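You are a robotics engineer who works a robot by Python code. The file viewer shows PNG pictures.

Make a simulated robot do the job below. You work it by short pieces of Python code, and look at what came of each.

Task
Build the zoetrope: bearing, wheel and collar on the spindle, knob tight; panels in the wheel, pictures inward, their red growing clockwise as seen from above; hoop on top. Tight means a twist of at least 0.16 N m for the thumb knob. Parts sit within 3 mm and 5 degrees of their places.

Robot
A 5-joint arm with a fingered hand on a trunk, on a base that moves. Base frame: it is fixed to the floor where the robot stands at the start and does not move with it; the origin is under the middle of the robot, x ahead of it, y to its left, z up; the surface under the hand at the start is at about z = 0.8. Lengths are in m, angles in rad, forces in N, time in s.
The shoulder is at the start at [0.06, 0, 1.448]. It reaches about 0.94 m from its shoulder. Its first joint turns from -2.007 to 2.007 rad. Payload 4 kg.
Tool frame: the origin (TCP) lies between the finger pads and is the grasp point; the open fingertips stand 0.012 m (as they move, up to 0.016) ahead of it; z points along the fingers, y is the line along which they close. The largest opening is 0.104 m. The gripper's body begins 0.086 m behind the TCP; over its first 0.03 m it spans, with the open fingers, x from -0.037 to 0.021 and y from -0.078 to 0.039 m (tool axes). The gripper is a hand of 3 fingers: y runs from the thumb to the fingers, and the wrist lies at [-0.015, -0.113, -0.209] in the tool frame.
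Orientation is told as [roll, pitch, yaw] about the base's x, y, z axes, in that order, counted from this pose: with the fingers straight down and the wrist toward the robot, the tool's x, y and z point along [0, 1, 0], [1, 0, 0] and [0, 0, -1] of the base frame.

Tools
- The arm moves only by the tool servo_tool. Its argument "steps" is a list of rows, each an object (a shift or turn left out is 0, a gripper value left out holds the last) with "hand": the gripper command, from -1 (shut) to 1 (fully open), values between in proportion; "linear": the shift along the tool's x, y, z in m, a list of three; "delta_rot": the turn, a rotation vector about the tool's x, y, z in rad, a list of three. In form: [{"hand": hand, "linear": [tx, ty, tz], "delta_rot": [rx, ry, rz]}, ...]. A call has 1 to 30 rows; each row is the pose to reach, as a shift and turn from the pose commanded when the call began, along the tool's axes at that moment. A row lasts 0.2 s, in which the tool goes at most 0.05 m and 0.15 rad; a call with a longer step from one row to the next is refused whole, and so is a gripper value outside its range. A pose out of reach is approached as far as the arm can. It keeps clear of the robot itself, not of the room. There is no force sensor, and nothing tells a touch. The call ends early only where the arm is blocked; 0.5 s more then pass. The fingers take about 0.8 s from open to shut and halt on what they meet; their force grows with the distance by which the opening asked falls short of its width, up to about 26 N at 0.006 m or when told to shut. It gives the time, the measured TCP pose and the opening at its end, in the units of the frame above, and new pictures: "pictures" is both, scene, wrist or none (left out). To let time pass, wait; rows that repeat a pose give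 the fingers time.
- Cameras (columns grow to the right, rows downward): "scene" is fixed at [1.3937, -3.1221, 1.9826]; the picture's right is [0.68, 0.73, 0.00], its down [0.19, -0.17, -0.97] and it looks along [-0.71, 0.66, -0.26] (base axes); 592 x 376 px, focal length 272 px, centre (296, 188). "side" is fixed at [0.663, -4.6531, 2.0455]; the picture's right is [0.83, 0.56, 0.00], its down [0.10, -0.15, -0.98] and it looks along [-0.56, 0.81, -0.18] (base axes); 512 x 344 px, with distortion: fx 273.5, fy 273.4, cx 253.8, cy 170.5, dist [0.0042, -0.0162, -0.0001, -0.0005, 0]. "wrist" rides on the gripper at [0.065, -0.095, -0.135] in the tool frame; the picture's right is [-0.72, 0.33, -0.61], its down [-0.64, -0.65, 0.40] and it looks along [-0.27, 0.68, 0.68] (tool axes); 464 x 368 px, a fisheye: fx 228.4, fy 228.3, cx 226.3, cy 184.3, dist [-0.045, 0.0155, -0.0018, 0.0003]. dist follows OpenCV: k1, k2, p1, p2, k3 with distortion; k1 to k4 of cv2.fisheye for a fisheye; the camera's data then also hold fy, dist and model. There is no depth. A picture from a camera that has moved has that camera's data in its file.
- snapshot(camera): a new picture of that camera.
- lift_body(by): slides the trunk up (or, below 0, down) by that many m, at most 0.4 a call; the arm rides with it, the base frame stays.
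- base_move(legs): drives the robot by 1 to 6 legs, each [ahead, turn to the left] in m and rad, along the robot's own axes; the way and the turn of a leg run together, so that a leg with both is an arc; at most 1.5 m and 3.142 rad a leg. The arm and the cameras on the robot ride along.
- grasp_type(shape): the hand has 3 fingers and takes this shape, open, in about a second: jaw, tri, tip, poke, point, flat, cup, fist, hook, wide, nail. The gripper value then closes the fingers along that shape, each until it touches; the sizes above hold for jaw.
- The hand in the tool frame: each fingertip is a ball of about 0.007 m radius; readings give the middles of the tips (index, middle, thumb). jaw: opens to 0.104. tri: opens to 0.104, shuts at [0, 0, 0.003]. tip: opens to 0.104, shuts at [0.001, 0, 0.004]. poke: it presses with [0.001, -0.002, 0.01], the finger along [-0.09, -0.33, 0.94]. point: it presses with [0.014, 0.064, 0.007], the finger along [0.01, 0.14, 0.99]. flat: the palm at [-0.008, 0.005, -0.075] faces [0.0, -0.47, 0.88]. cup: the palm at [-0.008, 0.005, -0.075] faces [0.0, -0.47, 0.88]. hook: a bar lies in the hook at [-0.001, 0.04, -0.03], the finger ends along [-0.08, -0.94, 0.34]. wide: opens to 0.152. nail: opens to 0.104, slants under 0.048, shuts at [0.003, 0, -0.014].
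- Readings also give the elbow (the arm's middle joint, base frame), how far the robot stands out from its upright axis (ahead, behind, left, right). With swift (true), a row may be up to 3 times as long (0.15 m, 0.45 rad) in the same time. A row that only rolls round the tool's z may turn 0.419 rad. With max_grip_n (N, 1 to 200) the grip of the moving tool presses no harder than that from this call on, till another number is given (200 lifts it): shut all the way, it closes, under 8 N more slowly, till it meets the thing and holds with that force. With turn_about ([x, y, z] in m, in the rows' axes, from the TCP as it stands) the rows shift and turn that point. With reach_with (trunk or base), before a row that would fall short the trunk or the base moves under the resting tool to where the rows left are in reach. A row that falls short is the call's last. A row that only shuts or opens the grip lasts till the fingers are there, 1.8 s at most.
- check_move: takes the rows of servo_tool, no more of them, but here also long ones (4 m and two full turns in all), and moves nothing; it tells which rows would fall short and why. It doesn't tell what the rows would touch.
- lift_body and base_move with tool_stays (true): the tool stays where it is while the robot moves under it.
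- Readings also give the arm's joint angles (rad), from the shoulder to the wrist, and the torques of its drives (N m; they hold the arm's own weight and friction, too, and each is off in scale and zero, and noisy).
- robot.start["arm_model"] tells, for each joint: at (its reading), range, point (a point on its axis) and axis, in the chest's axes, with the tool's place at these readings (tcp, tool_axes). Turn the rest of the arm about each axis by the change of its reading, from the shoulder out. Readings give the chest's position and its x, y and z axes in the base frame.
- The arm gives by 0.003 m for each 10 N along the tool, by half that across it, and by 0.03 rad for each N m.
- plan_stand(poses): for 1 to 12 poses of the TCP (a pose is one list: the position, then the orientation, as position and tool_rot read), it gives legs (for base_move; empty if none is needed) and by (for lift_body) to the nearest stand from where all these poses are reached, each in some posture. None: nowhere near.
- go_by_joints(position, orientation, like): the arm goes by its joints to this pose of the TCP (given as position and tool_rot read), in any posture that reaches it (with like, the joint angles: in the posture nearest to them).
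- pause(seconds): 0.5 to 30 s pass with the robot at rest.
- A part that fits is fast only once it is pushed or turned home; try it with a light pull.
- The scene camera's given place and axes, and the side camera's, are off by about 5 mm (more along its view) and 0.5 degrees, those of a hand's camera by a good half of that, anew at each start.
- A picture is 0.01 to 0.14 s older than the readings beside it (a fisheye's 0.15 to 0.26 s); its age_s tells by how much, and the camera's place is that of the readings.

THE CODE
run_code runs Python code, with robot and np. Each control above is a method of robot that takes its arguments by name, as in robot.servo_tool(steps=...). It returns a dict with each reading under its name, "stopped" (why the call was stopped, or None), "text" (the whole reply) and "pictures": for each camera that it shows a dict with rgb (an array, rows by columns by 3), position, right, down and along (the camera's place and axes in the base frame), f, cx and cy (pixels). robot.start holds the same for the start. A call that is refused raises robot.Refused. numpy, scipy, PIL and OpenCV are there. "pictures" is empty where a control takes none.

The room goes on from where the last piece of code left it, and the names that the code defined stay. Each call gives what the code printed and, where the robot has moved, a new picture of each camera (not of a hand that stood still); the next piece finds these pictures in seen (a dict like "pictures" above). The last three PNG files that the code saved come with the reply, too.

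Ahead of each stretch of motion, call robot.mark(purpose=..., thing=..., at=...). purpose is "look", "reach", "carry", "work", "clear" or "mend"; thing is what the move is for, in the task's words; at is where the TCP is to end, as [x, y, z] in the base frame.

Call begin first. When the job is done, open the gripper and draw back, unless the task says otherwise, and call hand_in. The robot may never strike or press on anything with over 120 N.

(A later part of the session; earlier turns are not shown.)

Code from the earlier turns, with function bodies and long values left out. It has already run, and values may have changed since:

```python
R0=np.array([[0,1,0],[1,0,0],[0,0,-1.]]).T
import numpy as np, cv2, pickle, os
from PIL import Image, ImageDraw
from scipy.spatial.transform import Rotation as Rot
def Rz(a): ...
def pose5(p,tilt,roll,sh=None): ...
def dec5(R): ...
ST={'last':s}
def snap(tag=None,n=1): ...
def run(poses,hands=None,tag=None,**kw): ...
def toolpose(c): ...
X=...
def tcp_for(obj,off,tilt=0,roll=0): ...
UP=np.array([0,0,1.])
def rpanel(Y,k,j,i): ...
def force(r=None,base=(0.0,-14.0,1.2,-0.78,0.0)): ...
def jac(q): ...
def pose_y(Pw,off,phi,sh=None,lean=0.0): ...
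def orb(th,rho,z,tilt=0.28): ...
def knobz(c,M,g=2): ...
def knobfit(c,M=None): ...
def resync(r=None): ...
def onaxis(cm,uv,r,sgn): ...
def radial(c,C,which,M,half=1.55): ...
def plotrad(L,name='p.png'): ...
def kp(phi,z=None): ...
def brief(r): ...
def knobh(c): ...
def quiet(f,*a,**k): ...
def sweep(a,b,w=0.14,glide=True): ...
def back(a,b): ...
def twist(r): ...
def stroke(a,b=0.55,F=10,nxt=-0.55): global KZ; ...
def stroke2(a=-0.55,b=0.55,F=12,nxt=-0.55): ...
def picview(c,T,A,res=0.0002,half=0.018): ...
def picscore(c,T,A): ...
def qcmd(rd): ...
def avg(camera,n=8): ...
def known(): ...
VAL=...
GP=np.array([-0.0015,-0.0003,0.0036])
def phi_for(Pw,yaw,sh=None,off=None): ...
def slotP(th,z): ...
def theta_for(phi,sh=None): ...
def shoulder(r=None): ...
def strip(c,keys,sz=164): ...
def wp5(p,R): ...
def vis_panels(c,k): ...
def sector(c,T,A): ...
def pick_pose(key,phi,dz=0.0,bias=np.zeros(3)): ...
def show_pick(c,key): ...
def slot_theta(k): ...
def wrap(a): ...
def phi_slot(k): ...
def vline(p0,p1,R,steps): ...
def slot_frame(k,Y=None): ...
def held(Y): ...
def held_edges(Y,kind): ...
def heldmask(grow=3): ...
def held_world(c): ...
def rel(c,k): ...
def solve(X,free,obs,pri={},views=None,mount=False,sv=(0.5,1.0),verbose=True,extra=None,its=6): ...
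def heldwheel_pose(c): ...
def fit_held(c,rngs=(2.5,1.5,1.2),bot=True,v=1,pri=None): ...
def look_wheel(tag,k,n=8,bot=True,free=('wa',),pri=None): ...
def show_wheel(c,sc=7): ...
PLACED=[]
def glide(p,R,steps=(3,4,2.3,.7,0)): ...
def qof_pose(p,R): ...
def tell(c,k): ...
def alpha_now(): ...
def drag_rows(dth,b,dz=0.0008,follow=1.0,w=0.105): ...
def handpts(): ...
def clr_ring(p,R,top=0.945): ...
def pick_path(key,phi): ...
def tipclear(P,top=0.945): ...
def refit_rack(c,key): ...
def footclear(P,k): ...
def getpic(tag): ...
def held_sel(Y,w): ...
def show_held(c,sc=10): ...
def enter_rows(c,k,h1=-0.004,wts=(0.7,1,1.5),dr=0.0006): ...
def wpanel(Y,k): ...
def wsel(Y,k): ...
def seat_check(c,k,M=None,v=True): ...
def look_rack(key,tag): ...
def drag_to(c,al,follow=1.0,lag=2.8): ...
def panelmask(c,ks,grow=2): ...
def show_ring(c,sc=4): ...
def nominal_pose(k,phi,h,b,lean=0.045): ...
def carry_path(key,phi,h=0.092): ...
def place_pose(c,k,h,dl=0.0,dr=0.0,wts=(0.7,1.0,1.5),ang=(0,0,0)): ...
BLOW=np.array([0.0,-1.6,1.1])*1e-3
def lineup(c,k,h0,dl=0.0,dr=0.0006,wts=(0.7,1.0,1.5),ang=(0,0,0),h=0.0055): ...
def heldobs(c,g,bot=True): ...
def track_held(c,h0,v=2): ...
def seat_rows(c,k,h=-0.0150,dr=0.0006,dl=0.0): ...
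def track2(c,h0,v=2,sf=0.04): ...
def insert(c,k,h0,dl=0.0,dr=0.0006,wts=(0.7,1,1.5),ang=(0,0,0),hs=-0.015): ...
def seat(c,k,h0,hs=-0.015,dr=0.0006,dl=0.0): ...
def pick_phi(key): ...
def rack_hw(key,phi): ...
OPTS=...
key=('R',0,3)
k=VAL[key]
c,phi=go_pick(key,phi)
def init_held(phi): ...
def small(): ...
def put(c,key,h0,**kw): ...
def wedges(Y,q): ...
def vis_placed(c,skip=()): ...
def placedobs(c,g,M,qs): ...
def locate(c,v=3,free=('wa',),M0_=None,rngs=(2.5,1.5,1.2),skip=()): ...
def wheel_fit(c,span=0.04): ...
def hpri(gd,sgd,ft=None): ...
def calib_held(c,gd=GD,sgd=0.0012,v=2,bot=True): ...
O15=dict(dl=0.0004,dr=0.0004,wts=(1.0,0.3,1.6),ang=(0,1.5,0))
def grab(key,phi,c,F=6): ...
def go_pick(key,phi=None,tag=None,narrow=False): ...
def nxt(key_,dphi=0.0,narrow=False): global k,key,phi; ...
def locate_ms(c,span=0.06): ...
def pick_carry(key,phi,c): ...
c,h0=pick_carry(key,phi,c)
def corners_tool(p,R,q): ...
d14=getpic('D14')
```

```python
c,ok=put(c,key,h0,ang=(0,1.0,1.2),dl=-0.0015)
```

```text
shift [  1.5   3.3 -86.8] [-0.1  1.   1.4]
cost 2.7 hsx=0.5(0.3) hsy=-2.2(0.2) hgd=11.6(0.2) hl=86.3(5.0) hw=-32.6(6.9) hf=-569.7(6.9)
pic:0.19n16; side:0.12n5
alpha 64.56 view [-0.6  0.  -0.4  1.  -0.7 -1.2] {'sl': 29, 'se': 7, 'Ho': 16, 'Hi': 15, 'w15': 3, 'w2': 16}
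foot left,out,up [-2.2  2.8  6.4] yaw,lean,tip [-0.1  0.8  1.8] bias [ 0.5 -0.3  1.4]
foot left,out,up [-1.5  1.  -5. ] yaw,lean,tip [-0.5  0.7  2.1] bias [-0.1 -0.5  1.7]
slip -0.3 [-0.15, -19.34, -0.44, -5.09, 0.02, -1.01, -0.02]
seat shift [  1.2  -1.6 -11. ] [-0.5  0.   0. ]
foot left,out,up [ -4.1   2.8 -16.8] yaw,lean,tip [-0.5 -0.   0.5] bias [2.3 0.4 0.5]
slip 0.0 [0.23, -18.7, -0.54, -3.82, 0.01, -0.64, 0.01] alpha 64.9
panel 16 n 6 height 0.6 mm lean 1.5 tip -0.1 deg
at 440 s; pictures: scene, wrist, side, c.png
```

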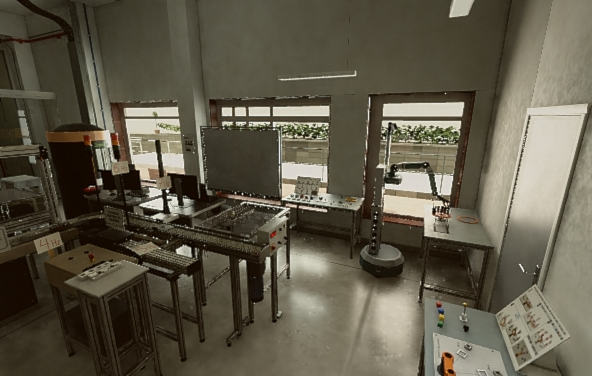

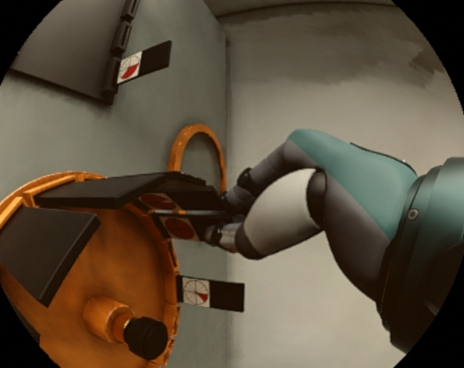

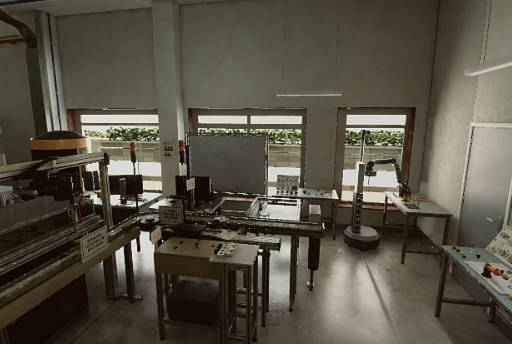

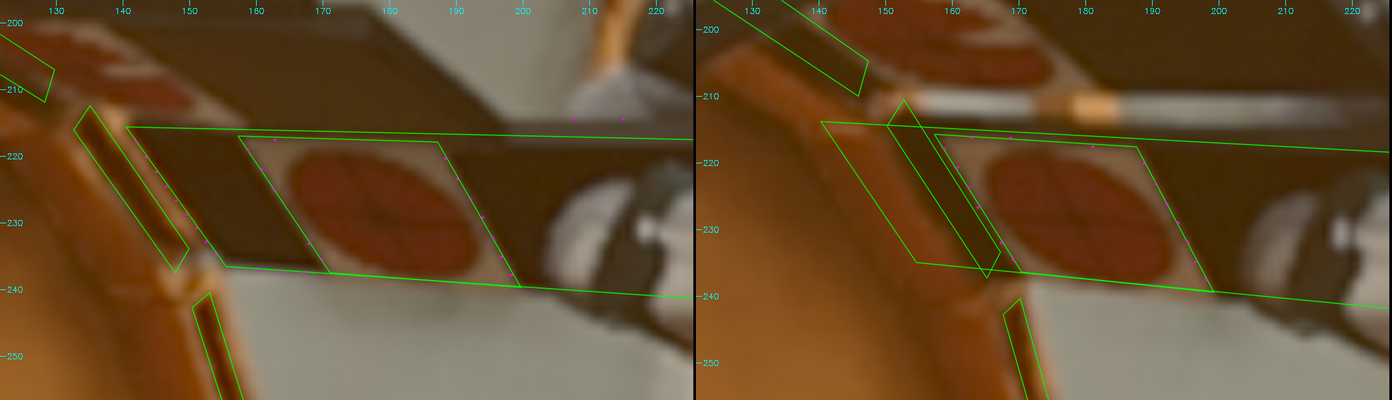

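```python
PLACED.append(16)
def drag_custom(dth,phi1,lean1,dz,b):
    p0,R0_=ST['p'].copy(),ST['R'].copy(); Pw0=p0+R0_@GP; C=np.array([X['sx'],X['sy'],0])-b*[1,1,0]
    Pw1=C+Rz(dth)@(Pw0-C)+UP*dz; x0=np.array(dec5(R0_)[1:]); x1=np.array(dec5(pose_y(Pw1,GP,phi1,lean=lean1)[1])[1:])
    n=max(2,int(np.ceil(abs(dth)*1.2/0.105))); st=np.r_[0.4,np.ones(n-1),0.5,0.12]; out=[]
    for u in np.cumsum(st)/st.sum():
        x=x0+(x1-x0)*u; p=tcp_for(C+Rz(dth*u)@(Pw0-C)+UP*dz*min(1,u*3),GP,*x); out.append((p,pose5(p,*x)[0]))
    return out
b=np.array([1.0,-0.5,1.0])*1e-3; wa=X['wa']; print(np.round(Rot.from_matrix(R0.T@ST['R']).as_euler('xyz'),2), ST['last']['tool_rot'])
print('now',corners_tool(ST['p']+b,ST['R'],15),corners_tool(ST['p']+b,ST['R'],16))
X['wa']=wa+np.radians(11)
for ph,ln in ((-0.59,0.09),(-0.59,0.02),(-0.63,0.02),(-0.66,0.0),(-0.55,0.0)):
    p,R=drag_custom(np.radians(14),ph,ln,0.0015,b)[-1]; print(ph,ln,np.round(dec5(R),2),round(clr_ring(p+b,R)*1e3),corners_tool(p+b,R,15)[1],corners_tool(p+b,R,16),'yaw gap',round(np.degrees(wrap(slot_theta(16)-np.arctan2(R[1,1],R[0,1]))),1))
X['wa']=wa
```

```text
[-0.09 -0.6  -1.09] [-0.606, -0.076, 1.148]
now [[34.0, -15.0, -40.0], [12.0, -4.0, -23.0]] [[5.0, -3.0, -18.0], [-20.0, -3.0, -1.0]]
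-0.59 0.09 [ 0.56  0.27 -0.77] 12 [7.0, -8.0, -18.0] [[1.0, -5.0, -14.0], [-23.0, 0.0, 3.0]] yaw gap 9.6
-0.59 0.02 [ 0.57  0.22 -0.82] 15 [8.0, -8.0, -18.0] [[1.0, -5.0, -14.0], [-23.0, -1.0, 3.0]] yaw gap 7.6
-0.63 0.02 [ 0.57  0.24 -0.86] 13 [7.0, -7.0, -19.0] [[1.0, -5.0, -14.0], [-23.0, -2.0, 4.0]] yaw gap 5.9
-0.66 0.0 [ 0.57  0.24 -0.91] 12 [7.0, -7.0, -19.0] [[0.0, -5.0, -14.0], [-23.0, -3.0, 5.0]] yaw gap 4.0
-0.55 0.0 [ 0.56  0.18 -0.79] 18 [9.0, -9.0, -17.0] [[2.0, -6.0, -13.0], [-23.0, -1.0, 2.0]] yaw gap 8.8
at 440 s; pictures: none, as the robot has not moved
```

```python
def drag2(al,phi1,lean1,dz=0.0012,lag=3.0):
    dth=np.radians((al-alpha_now()+180)%360-180); P=drag_custom(dth+np.radians(lag),phi1,lean1,dz,np.array([0.6,-0.9,1.0])*1e-3); P=[(ST['p'].copy(),ST['R'].copy())]+P+[P[-1]]
    robot.mark(purpose='work',thing='wheel',at=[float(v) for v in P[-1][0]])
    r=run(P,[-1]*len(P),max_grip_n=1.5); assert not r['stopped'],r['text']; print(r['joint torques'],r['fingertips'])
    X['wa']+=dth; c=snap('D%d'%k,6); wheel_fit(c); return c
c=drag2(76.0,-0.6,0.02); Image.open('c.png').save('b.png')
c=nxt(('R',0,2),narrow=True)
```

```text
[-0.03, -18.52, -0.49, -4.42, 0.03, -0.79, 0.1] [[0.0061, 0.0048, 0.0044], [-0.0108, 0.0075, 0.0041], [0.0002, -0.0112, 0.0031]]
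alpha 75.7 (68, np.float64(-0.004962985506518081)) [ 0.5  0.6 -1.4  4.8 -1.4 -3. ]
phi -0.440 hw in rack 0.031
cost 10.6 
Rpic:0.26n12; Rsil:0.25n11; Rpl:0.60n18
K1 [ 0.3 -2.   0.7  0.5  0.5 -1. ]
cost 0.3 R02l=-3.3(4.4) R02s=0.0(0.7)
Rpic:0.10n6
view [ 0.3 -2.   0.7  0.5  0.5 -1. ] bias [ 1.1 -2.5  1.6] sector (0.7, '5100000000000000') expected 1
at 446 s; pictures: scene, wrist, side, b.png, c.png
```

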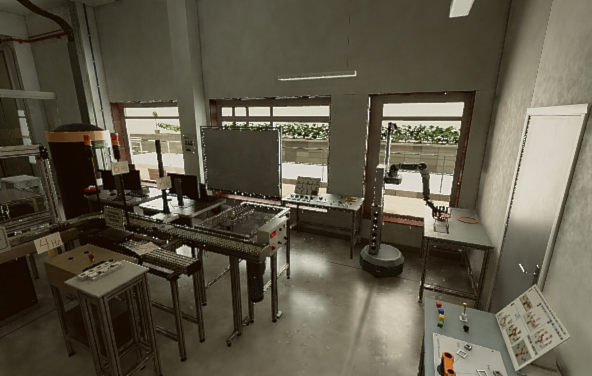

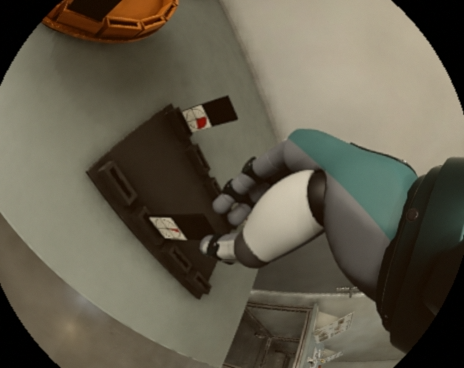

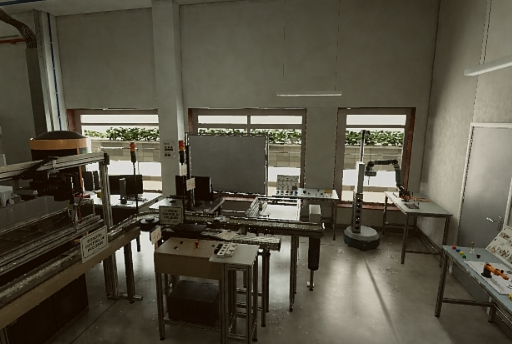

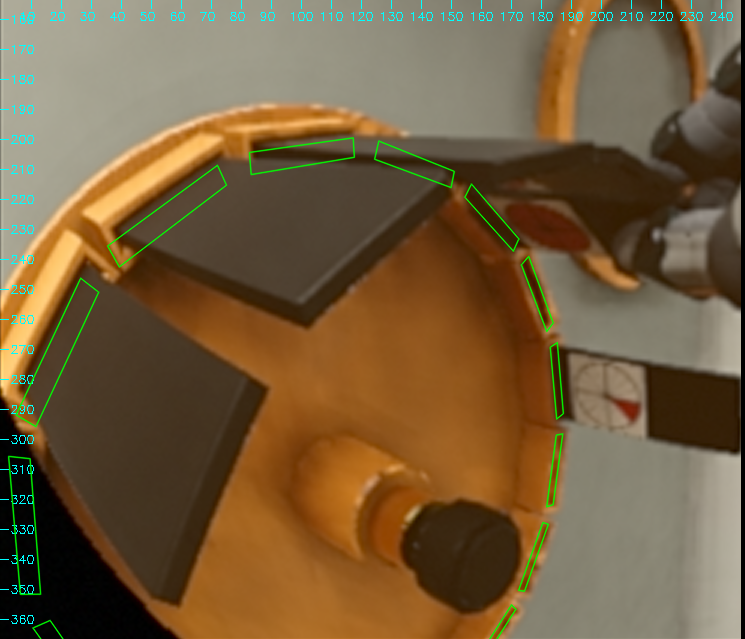

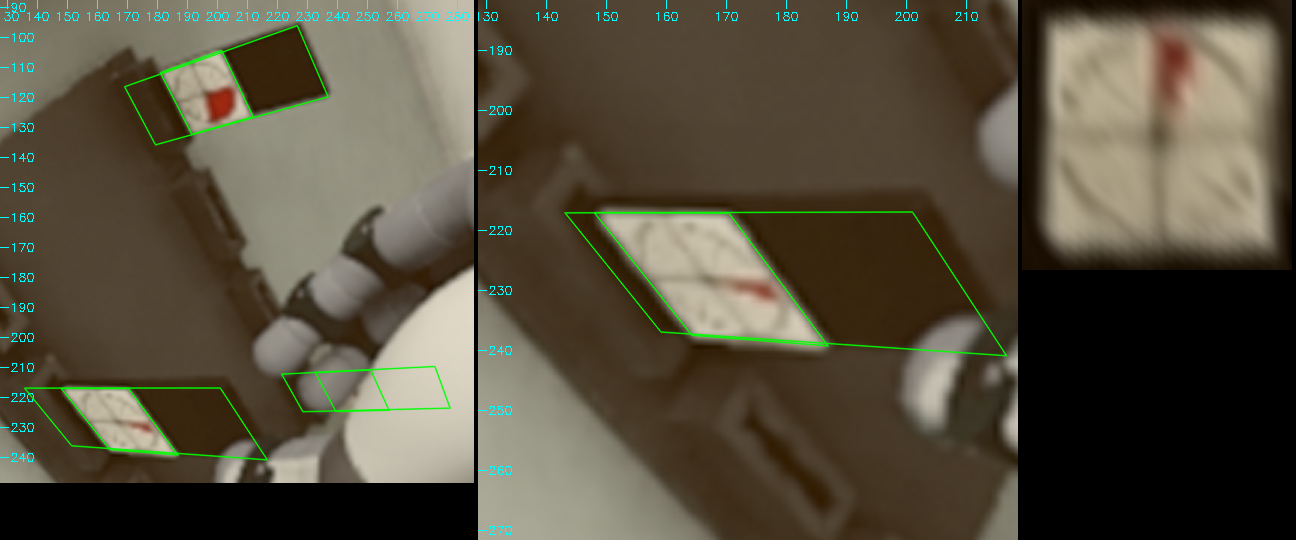

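```python
c,h0=pick_carry(key,phi,c)
```

```text
grip [[0.0054, 0.0068, 0.0039], [-0.0107, 0.0068, 0.0032], [0.0001, -0.0087, 0.0039]]
pinch in panel axes [  0.8  -0.2 -10.2] view [ 0.  -1.2  0.8  0.7  0.2 -0.8]
18 (np.float64(18.4), 14)
held [[0.0059, 0.0065, 0.005], [-0.0112, 0.0081, 0.0039], [0.0, -0.008, 0.0029]]
cost 8.8 hsx=-1.0(0.4) hsy=0.2(0.4) hgd=10.8(0.5) hl=55.0(5.5) hw=-9.1(9.1) hf=-417.8(7.2) q1=34.2(0.4) q2=65.0(0.3) Wq=28.0(0.5)
pic:0.21n18; side:0.32n11; bot:0.07n9
alpha 75.02 view [-0.3 -1.6  0.4  0.2 -1.3 -2.1] {'sl': 48, 'se': 9, 'Ho': 28, 'Hi': 30, 'w16': 6, 'w2': 16}
foot left,out,up [-1.5  1.2 91.4] yaw,lean,tip [3.5 0.  1.6] bias [ 0.6 -1.7  0.3]
(1.6, '5300000000000000')
at 452 s; pictures: scene, wrist, side, c.png
```

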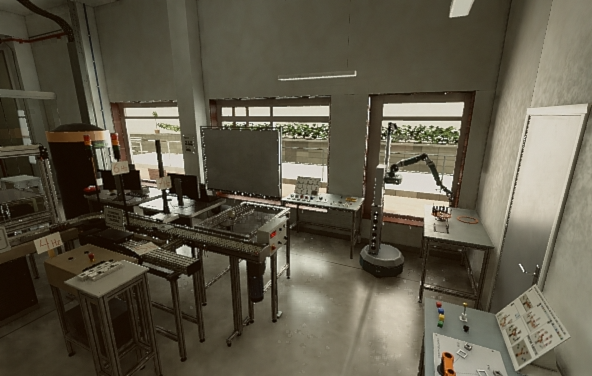

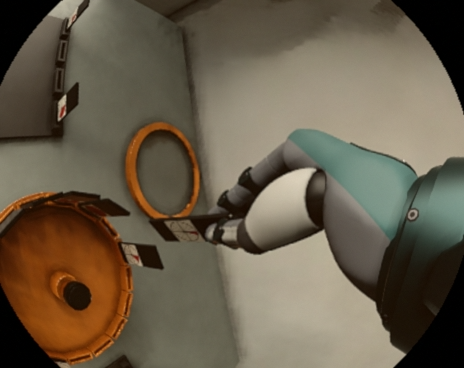

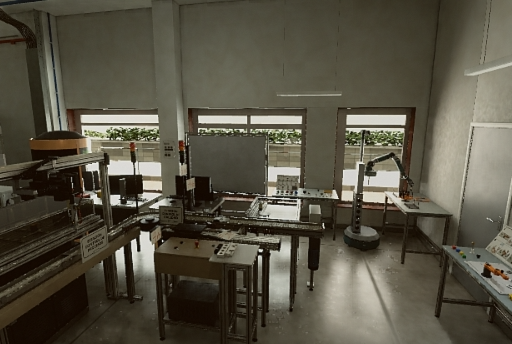

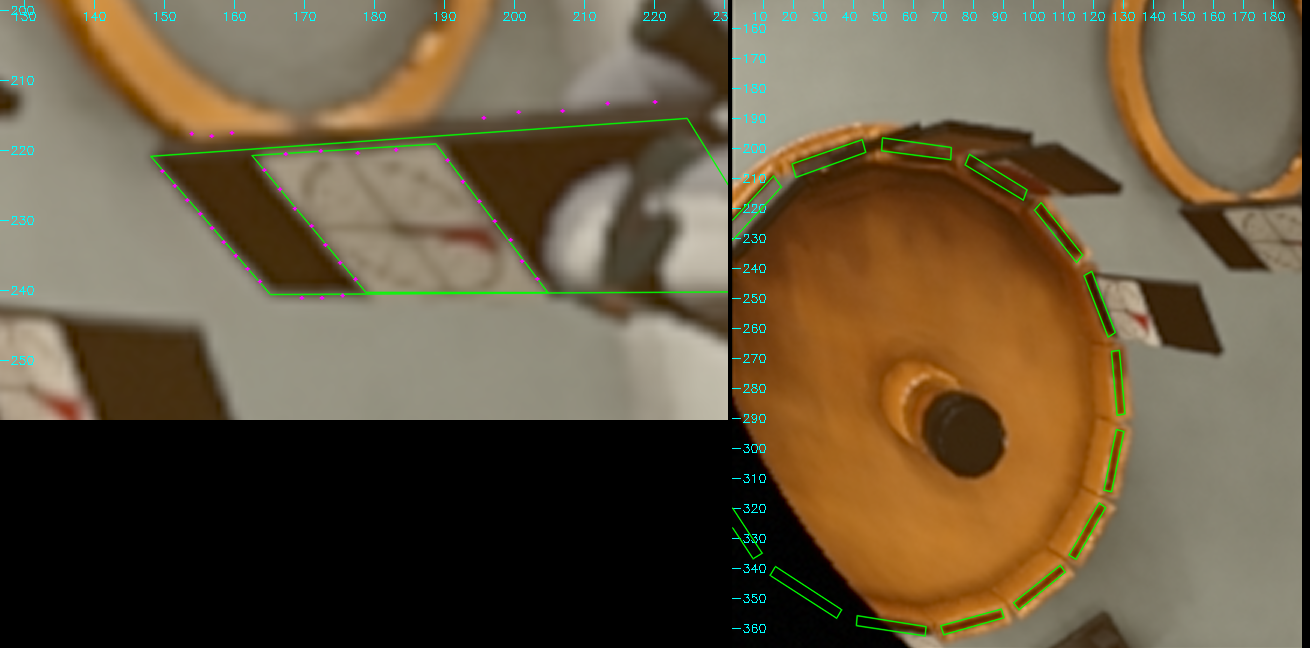

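```python
c,ok=put(c,key,h0)
```

```text
shift [  2.5  -2.3 -85.8] [ 0.6 -0.3 -1. ]
cost 2.9 hsx=-1.2(0.2) hsy=0.2(0.2) hgd=10.9(0.2) hl=51.2(4.6) hw=-9.0(7.0) hf=-401.9(5.8)
pic:0.18n18; side:0.10n10
alpha 74.80 view [-0.5 -0.5  0.7  0.9 -1.1 -0.7] {'sl': 26, 'se': 7, 'Ho': 18, 'Hi': 22, 'w16': 7, 'w2': 14}
foot left,out,up [-1.7  1.6  6. ] yaw,lean,tip [ 1.  -0.4 -0.2] bias [ 0.2 -1.   0.8]
foot left,out,up [-0.9  1.3 -3.8] yaw,lean,tip [ 0.1 -0.4 -0.5] bias [-0.5 -0.4  2.1]
slip -0.1 [0.04, -20.01, -0.67, -5.19, -0.02, -0.87, -0.03]
seat shift [ -0.5   0.7 -12.2] [ 0.1 -0.  -0. ]
foot left,out,up [ -3.    2.1 -16.5] yaw,lean,tip [-1.  -0.1  1.4] bias [ 0.9 -0.4  1.4]
slip 0.0 [0.35, -19.61, -0.73, -4.67, -0.03, -0.59, 0.01] alpha 74.8
panel 1 n 6 height 0.4 mm lean 1.1 tip 0.1 deg
at 457 s; pictures: scene, wrist, side, c.png
```

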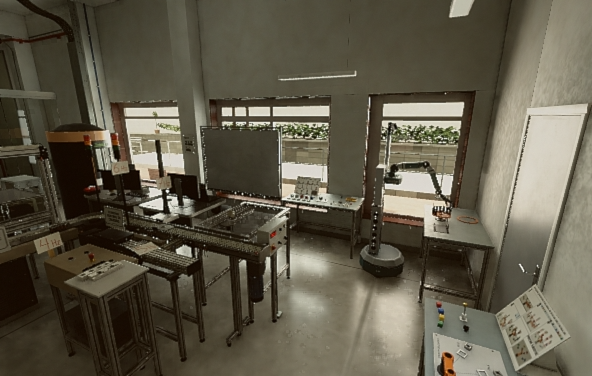

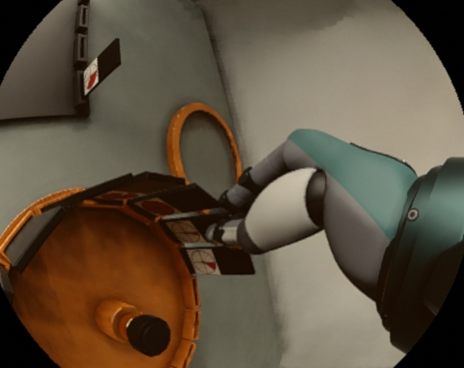

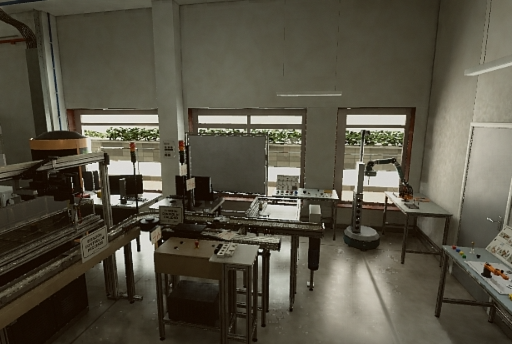

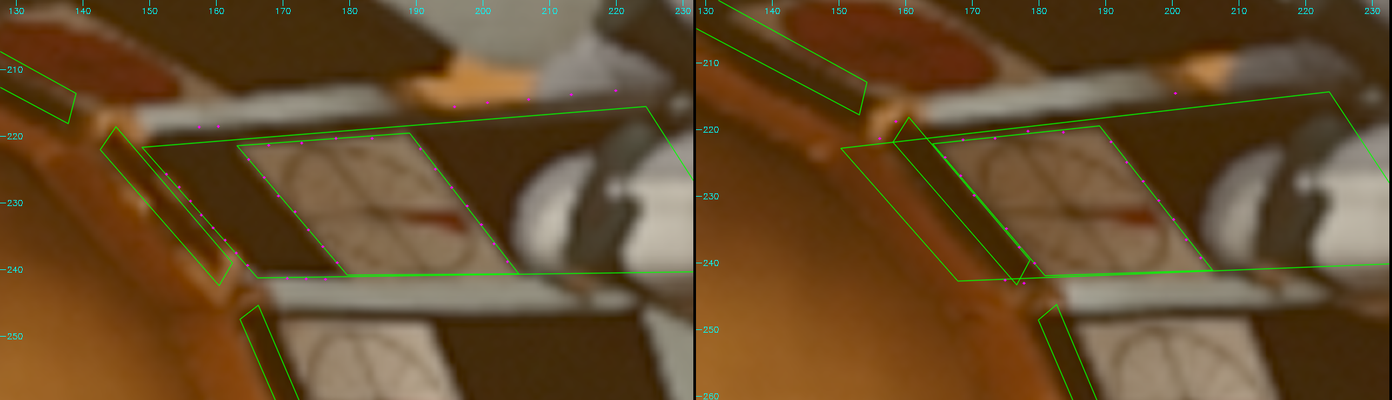

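```python
PLACED.append(1)
c=nxt(('L',1,3))
```

```text
phi 0.426 hw in rack 0.015
cost 8.2 
Lpic:0.12n9; Lsil:0.68n7; Lpl:0.22n12
K4 [-0.3  1.   1.9  1.3  0.  -0. ]
cost 0.1 L13l=-6.7(11.7) L13s=-0.0(0.7)
Lpic:0.07n3
view [-0.3  1.   1.9  1.3  0.  -0. ] bias [0.4 0.8 2.7] sector (2.2, '0883000000000000') expected 4
at 461 s; pictures: scene, wrist, side, c.png
```

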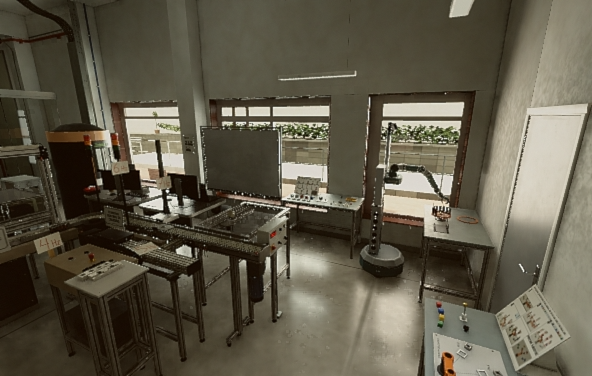

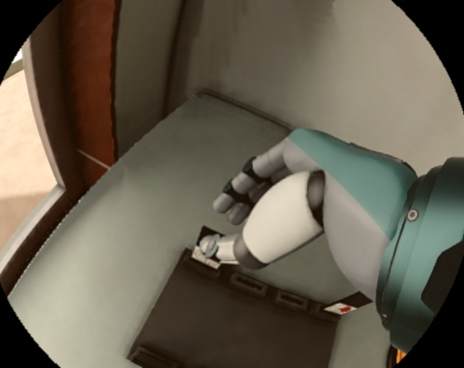

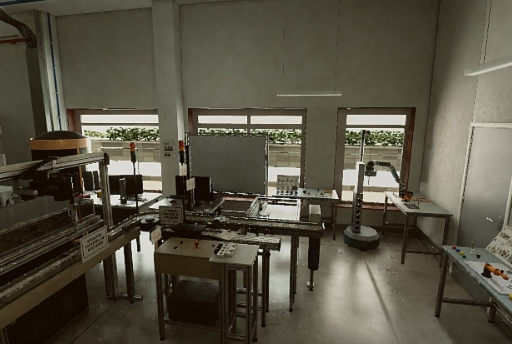

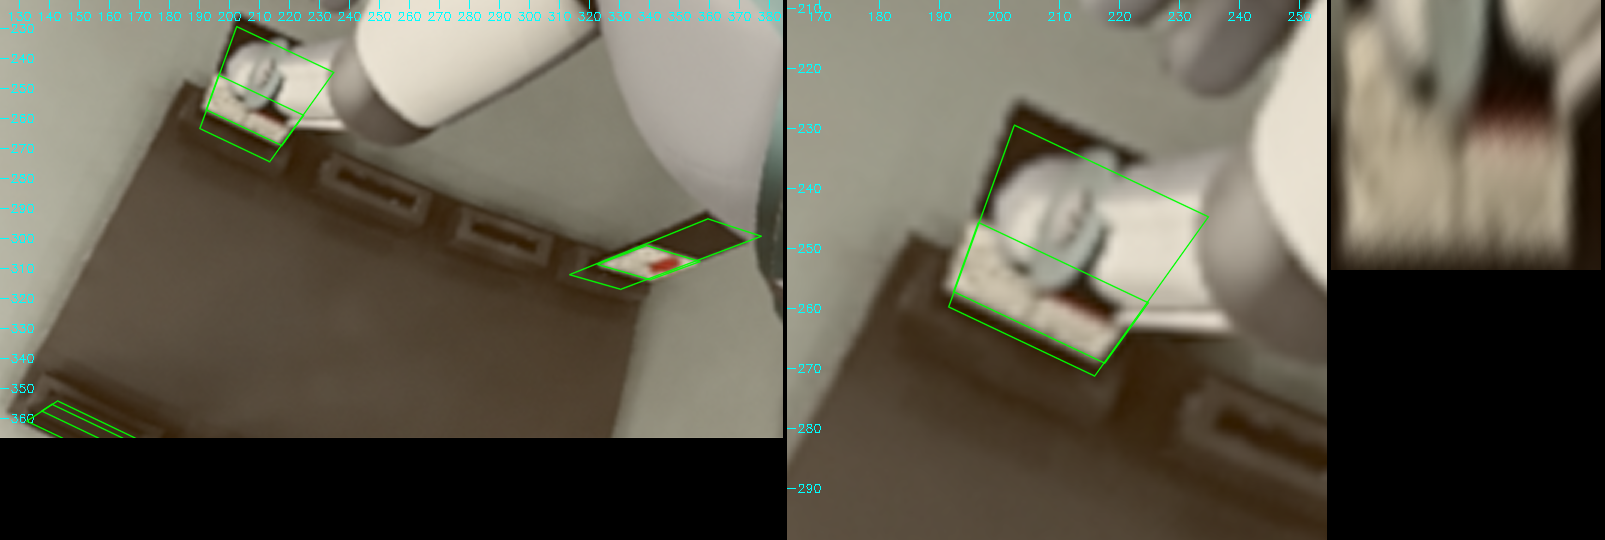

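```python
c['d']=c['d']*0.3
c,h0=pick_carry(key,phi,c)
```

```text
grip [[0.0058, 0.0066, 0.0046], [-0.011, 0.0068, 0.0042], [0.0005, -0.0086, 0.0034]]
pinch in panel axes [  0.6   0.1 -10.3] view [-0.1 -0.1  1.2  1.1  0.1  2. ]
20 (np.float64(18.6), 13)
held [[0.0072, 0.0052, 0.0051], [-0.0097, 0.0073, 0.0039], [0.0005, -0.0086, 0.0034]]
cost 2.7 hsx=1.0(0.1) hsy=-0.7(0.4) hgd=10.4(0.6) hl=15.7(6.9) hw=-98.3(9.0) hf=422.2(3.5) q1=34.5(0.5) q2=65.7(0.4) Wq=29.7(0.4)
pic:0.08n13; side:0.14n11; bot:0.11n9
alpha 73.87 view [-0.1  0.6  1.5 -0.4  1.1  1.4] {'sl': 40, 'se': 10, 'Ho': 30, 'Hi': 30, 'w15': 5, 'w16': 4, 'w1': 10, 'w2': 15}
foot left,out,up [ 4.4  2.6 91.9] yaw,lean,tip [ 8.9 -4.2 -0.8] bias [-1.7 -0.6  1.2]
(3.3, '6995000000000000')
at 468 s; pictures: scene, wrist, side, c.png
```

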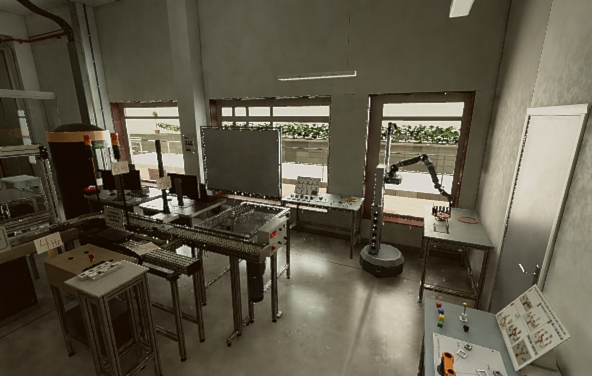

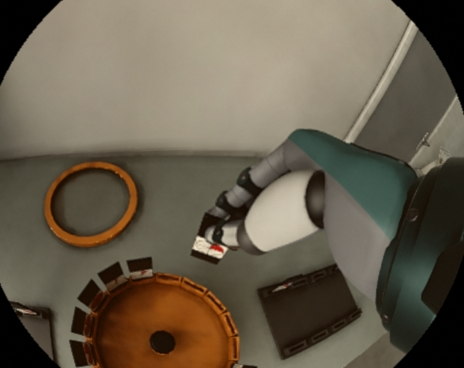

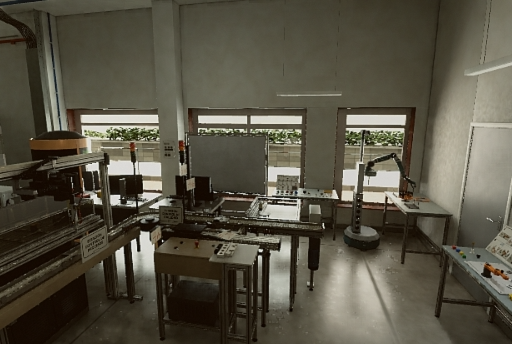

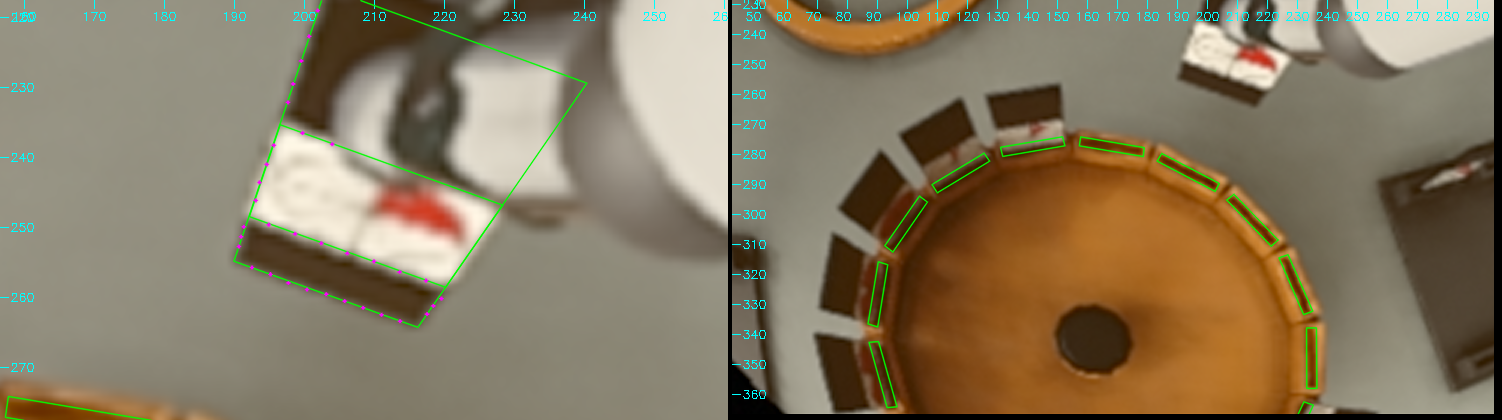

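```python
print(place_pose(c,k,0.006,**O15)[2])
c,ok=put(c,key,h0,**dict(O15,dl=0.0001,dr=0.0006))
```

```text
[ 1.8838  1.6075 -3.7078]
shift [  1.7  -8.9 -86. ] [ 1.9  1.6 -3.7]
cost 3.1 hsx=1.1(0.1) hsy=-0.7(0.2) hgd=10.4(0.3) hl=15.9(6.2) hw=-96.8(7.6) hf=421.4(3.3)
pic:0.11n13; side:0.27n11
alpha 74.07 view [ 0.3 -0.  -0.3 -0.8  0.5  0. ] {'sl': 36, 'se': 9, 'Ho': 30, 'Hi': 30, 'w2': 15, 'w1': 9, 'w16': 6, 'w15': 7}
foot left,out,up [0.1 1.5 6.3] yaw,lean,tip [ 1.7  1.5 -3.6] bias [ 0.4 -1.1  1.4]
foot left,out,up [ 0.4  0.3 -3.9] yaw,lean,tip [ 1.   1.6 -3.9] bias [-0.2 -2.   1.5]
slip 1.0 [0.0, -19.93, -0.55, -5.14, -0.01, -0.92, 0.03]
seat shift [ -0.6   4.8 -11.8] [ 1.  0. -0.]
foot left,out,up [  0.1  -0.3 -12.7] yaw,lean,tip [ 0.6  1.  -0.9] bias [ 0.1 -2.8  2.7]
slip 3.0 [0.21, -18.96, -0.45, -3.86, 0.0, -0.48, -0.04] alpha 73.9
panel 4 n 10 height 1.3 mm lean 0.3 tip -0.5 deg
at 473 s; pictures: scene, wrist, side, c.png
```

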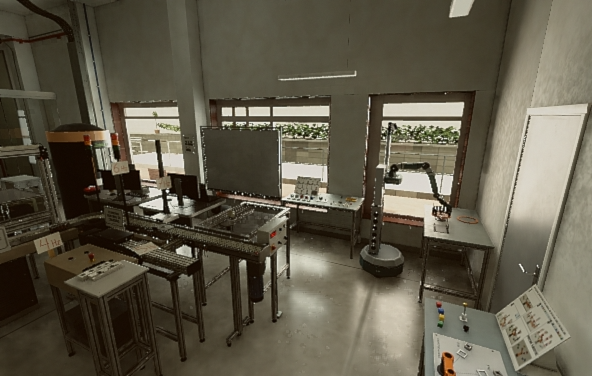

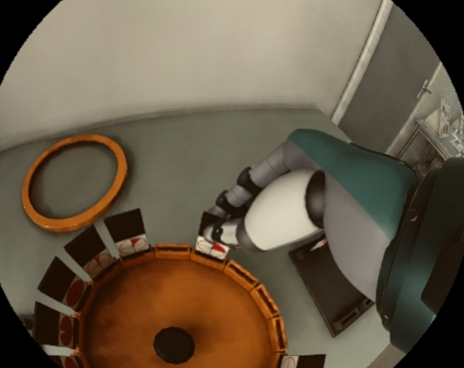

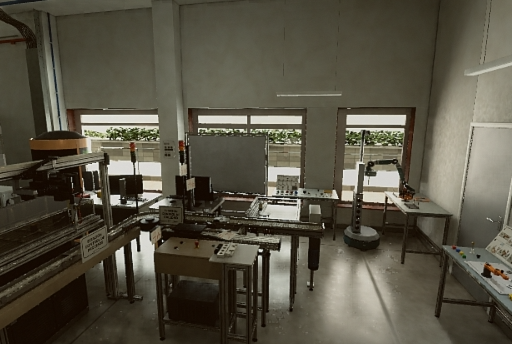

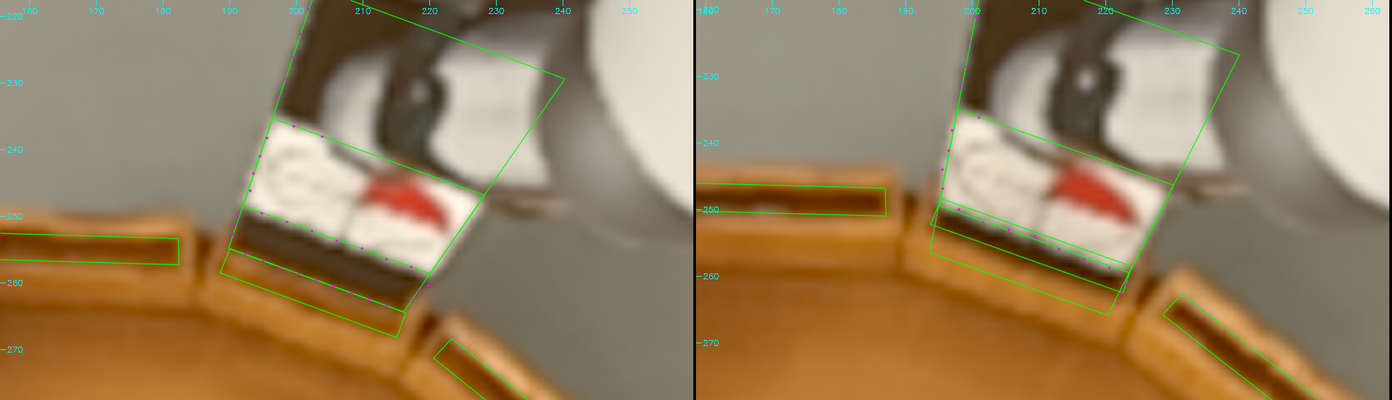

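```python
PLACED.append(4)
c=drag_to(c,125.5,lag=3.0); Image.open('c.png').save('b.png'); print(ST['last']['joint torques'])
c=nxt(('R',1,0))
```

```text
rows 15 [ 0.44  0.02 -0.23] clear 19
alpha 125.4 (93, np.float64(-0.0019297119369259264)) [ 0.2 -0.2 -0.4  1.4 -1.2 -0.3]
[-0.8, -19.46, -0.52, -4.62, -0.02, -0.44, 0.06]
phi -0.507 hw in rack 0.033
cost 9.2 
Rpic:0.34n12; Rsil:0.29n19; Rpl:0.36n11
K3 [-0.9 -1.9  0.2  0.3 -0.   0. ]
cost 3.6 R10l=0.7(3.0) R10s=0.1(0.3)
Rpic:0.26n6; Rsil:0.32n8
view [-0.9 -1.9  0.2  0.3 -0.   0. ] bias [-0.6 -3.3  1.2] sector (2.5, '5971000000000000') expected 3
at 480 s; pictures: scene, wrist, side, b.png, c.png
```

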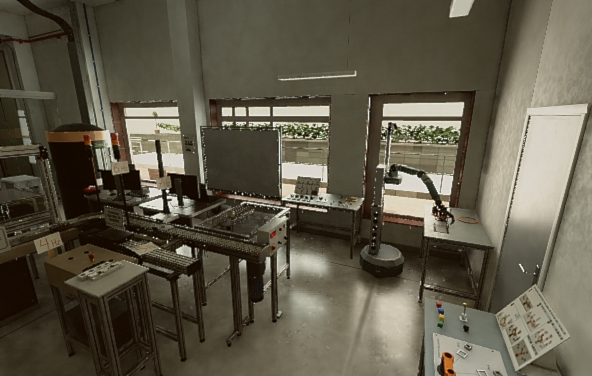

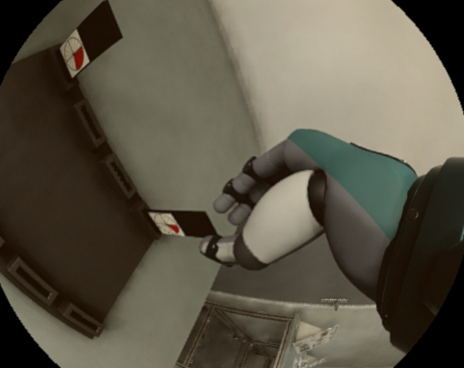

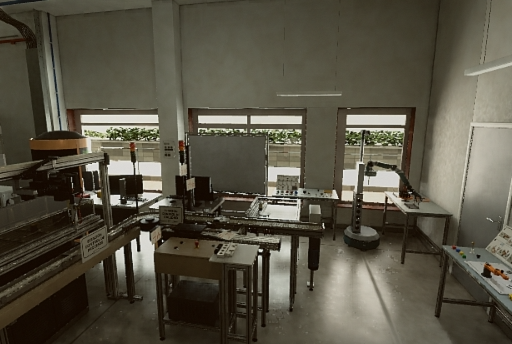

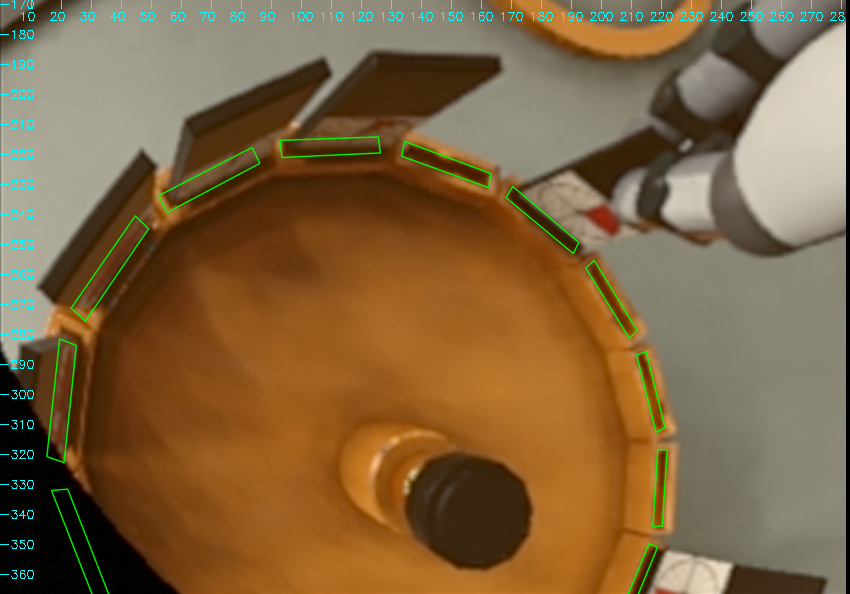

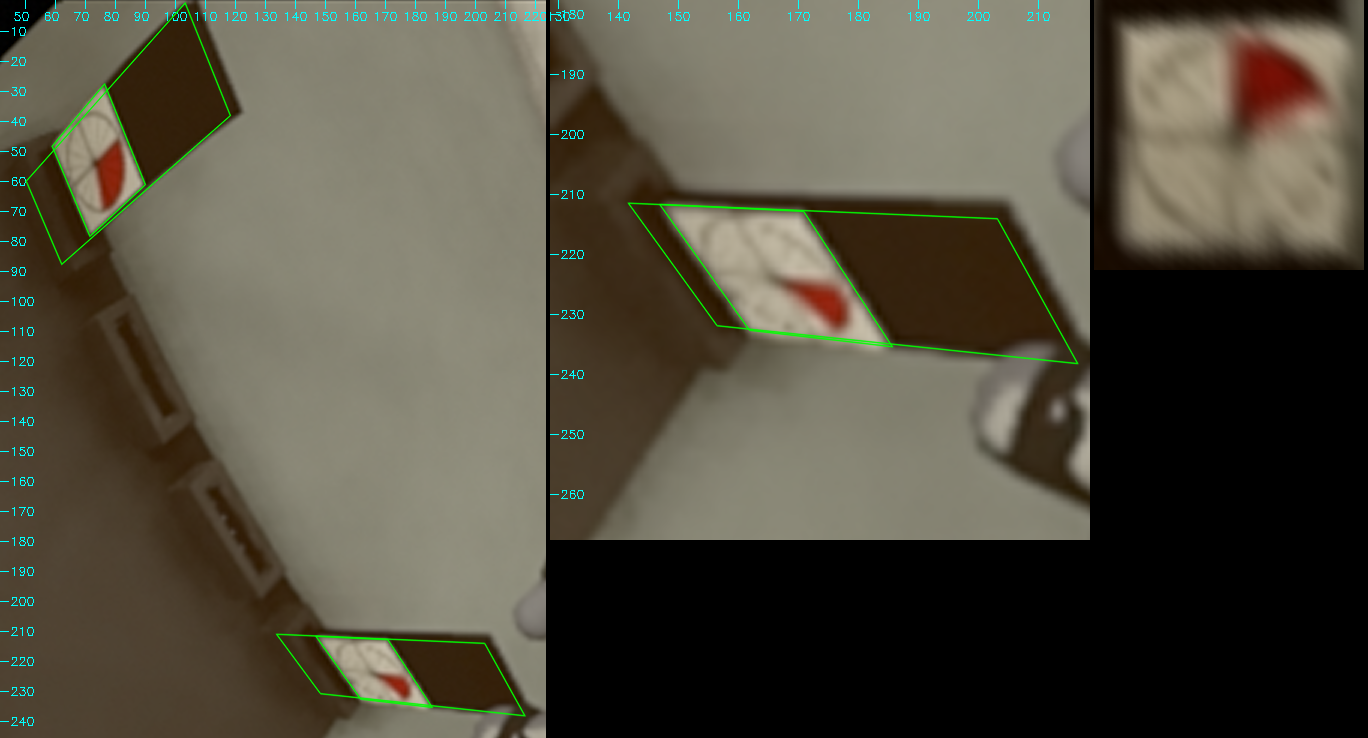

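```python
c,h0=pick_carry(key,phi,c)
```

```text
grip [[0.0067, 0.0048, 0.0057], [-0.0108, 0.0056, 0.0045], [0.0004, -0.0099, 0.0034]]
pinch in panel axes [  0.1   0.6 -10.6] view [ 0.5 -2.8 -0.2 -0.8  0.2 -0.2]
20 (np.float64(18.7), 16)
held [[0.0064, 0.0049, 0.0042], [-0.0108, 0.0056, 0.0045], [0.0004, -0.0099, 0.0034]]
cost 7.5 hsx=-0.3(0.5) hsy=-1.9(0.4) hgd=10.6(0.5) hl=56.2(5.5) hw=12.1(9.0) hf=-493.5(7.5) q1=34.6(0.4) q2=65.1(0.3) Wq=27.6(0.5)
pic:0.17n18; side:0.22n10; bot:0.17n9
alpha 125.48 view [-0.7 -0.3  0.5  1.3 -1.5 -0.8] {'sl': 32, 'se': 6, 'Ho': 26, 'Hi': 24, 'w4': 14, 'w8': 16}
foot left,out,up [-0.4 -1.  92.8] yaw,lean,tip [ 1.  -0.2  1. ] bias [-0.3 -1.5  1.9]
(2.8, '4982000000000000')
at 488 s; pictures: scene, wrist, side, c.png
```

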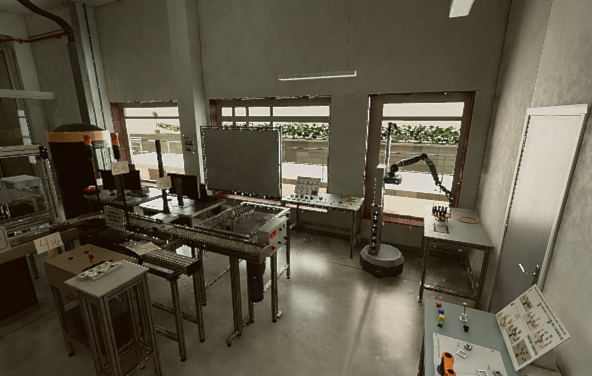

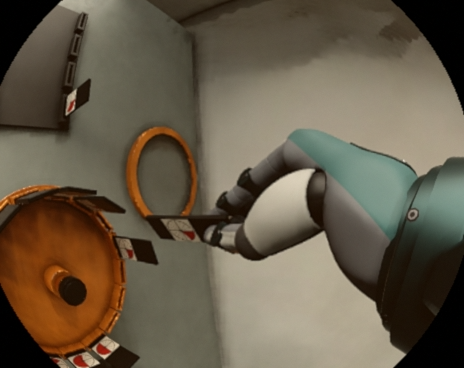

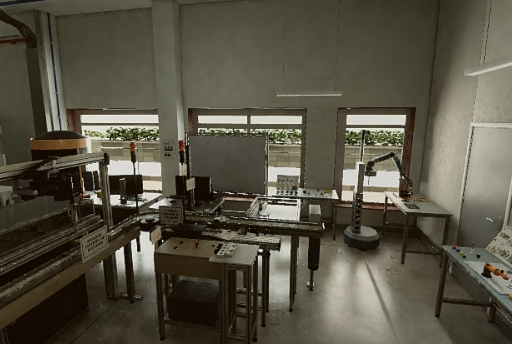

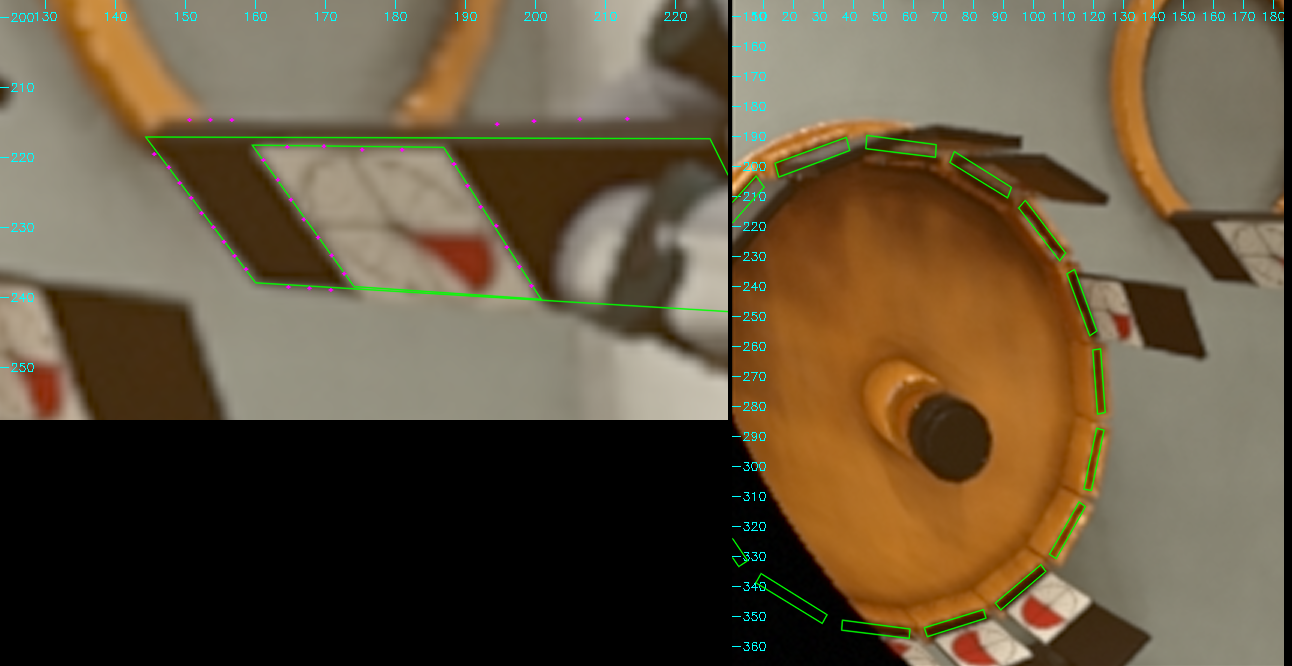

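```python
c,ok=put(c,key,h0,dl=-0.0015)
```

```text
shift [  2.4   0.8 -86.2] [ 0.3 -0.2  0.2]
cost 8.3 hsx=-0.1(0.2) hsy=-2.1(0.2) hgd=10.4(0.2) hl=84.2(5.1) hw=10.3(7.2) hf=-507.8(6.7)
pic:0.28n18; side:0.22n6
alpha 125.41 view [-0.1 -1.   0.1  0.4 -0.7 -1.2] {'sl': 26, 'se': 6, 'Ho': 16, 'Hi': 17, 'w2': 7, 'w4': 12}
foot left,out,up [-0.1  0.5  6.1] yaw,lean,tip [-0.4  1.2 -0.6] bias [ 0.6 -0.4  1.6]
foot left,out,up [-0.6  0.8 -5.3] yaw,lean,tip [-0.1 -1.   1.1] bias [-0.3 -1.3  1.3]
slip -0.2 [-0.09, -19.18, -0.42, -5.52, -0.01, -1.03, -0.01]
seat shift [  2.2   0.5 -10.7] [-0.1  0.   0. ]
foot left,out,up [ -2.6   1.8 -15.7] yaw,lean,tip [-0.9  0.3  0.7] bias [ 0.8 -0.7  1.2]
slip 0.1 [0.07, -18.83, -0.64, -4.39, 0.02, -0.62, 0.03] alpha 124.7
panel 3 n 9 height 0.2 mm lean 0.5 tip 0.1 deg
at 492 s; pictures: scene, wrist, side, c.png
```

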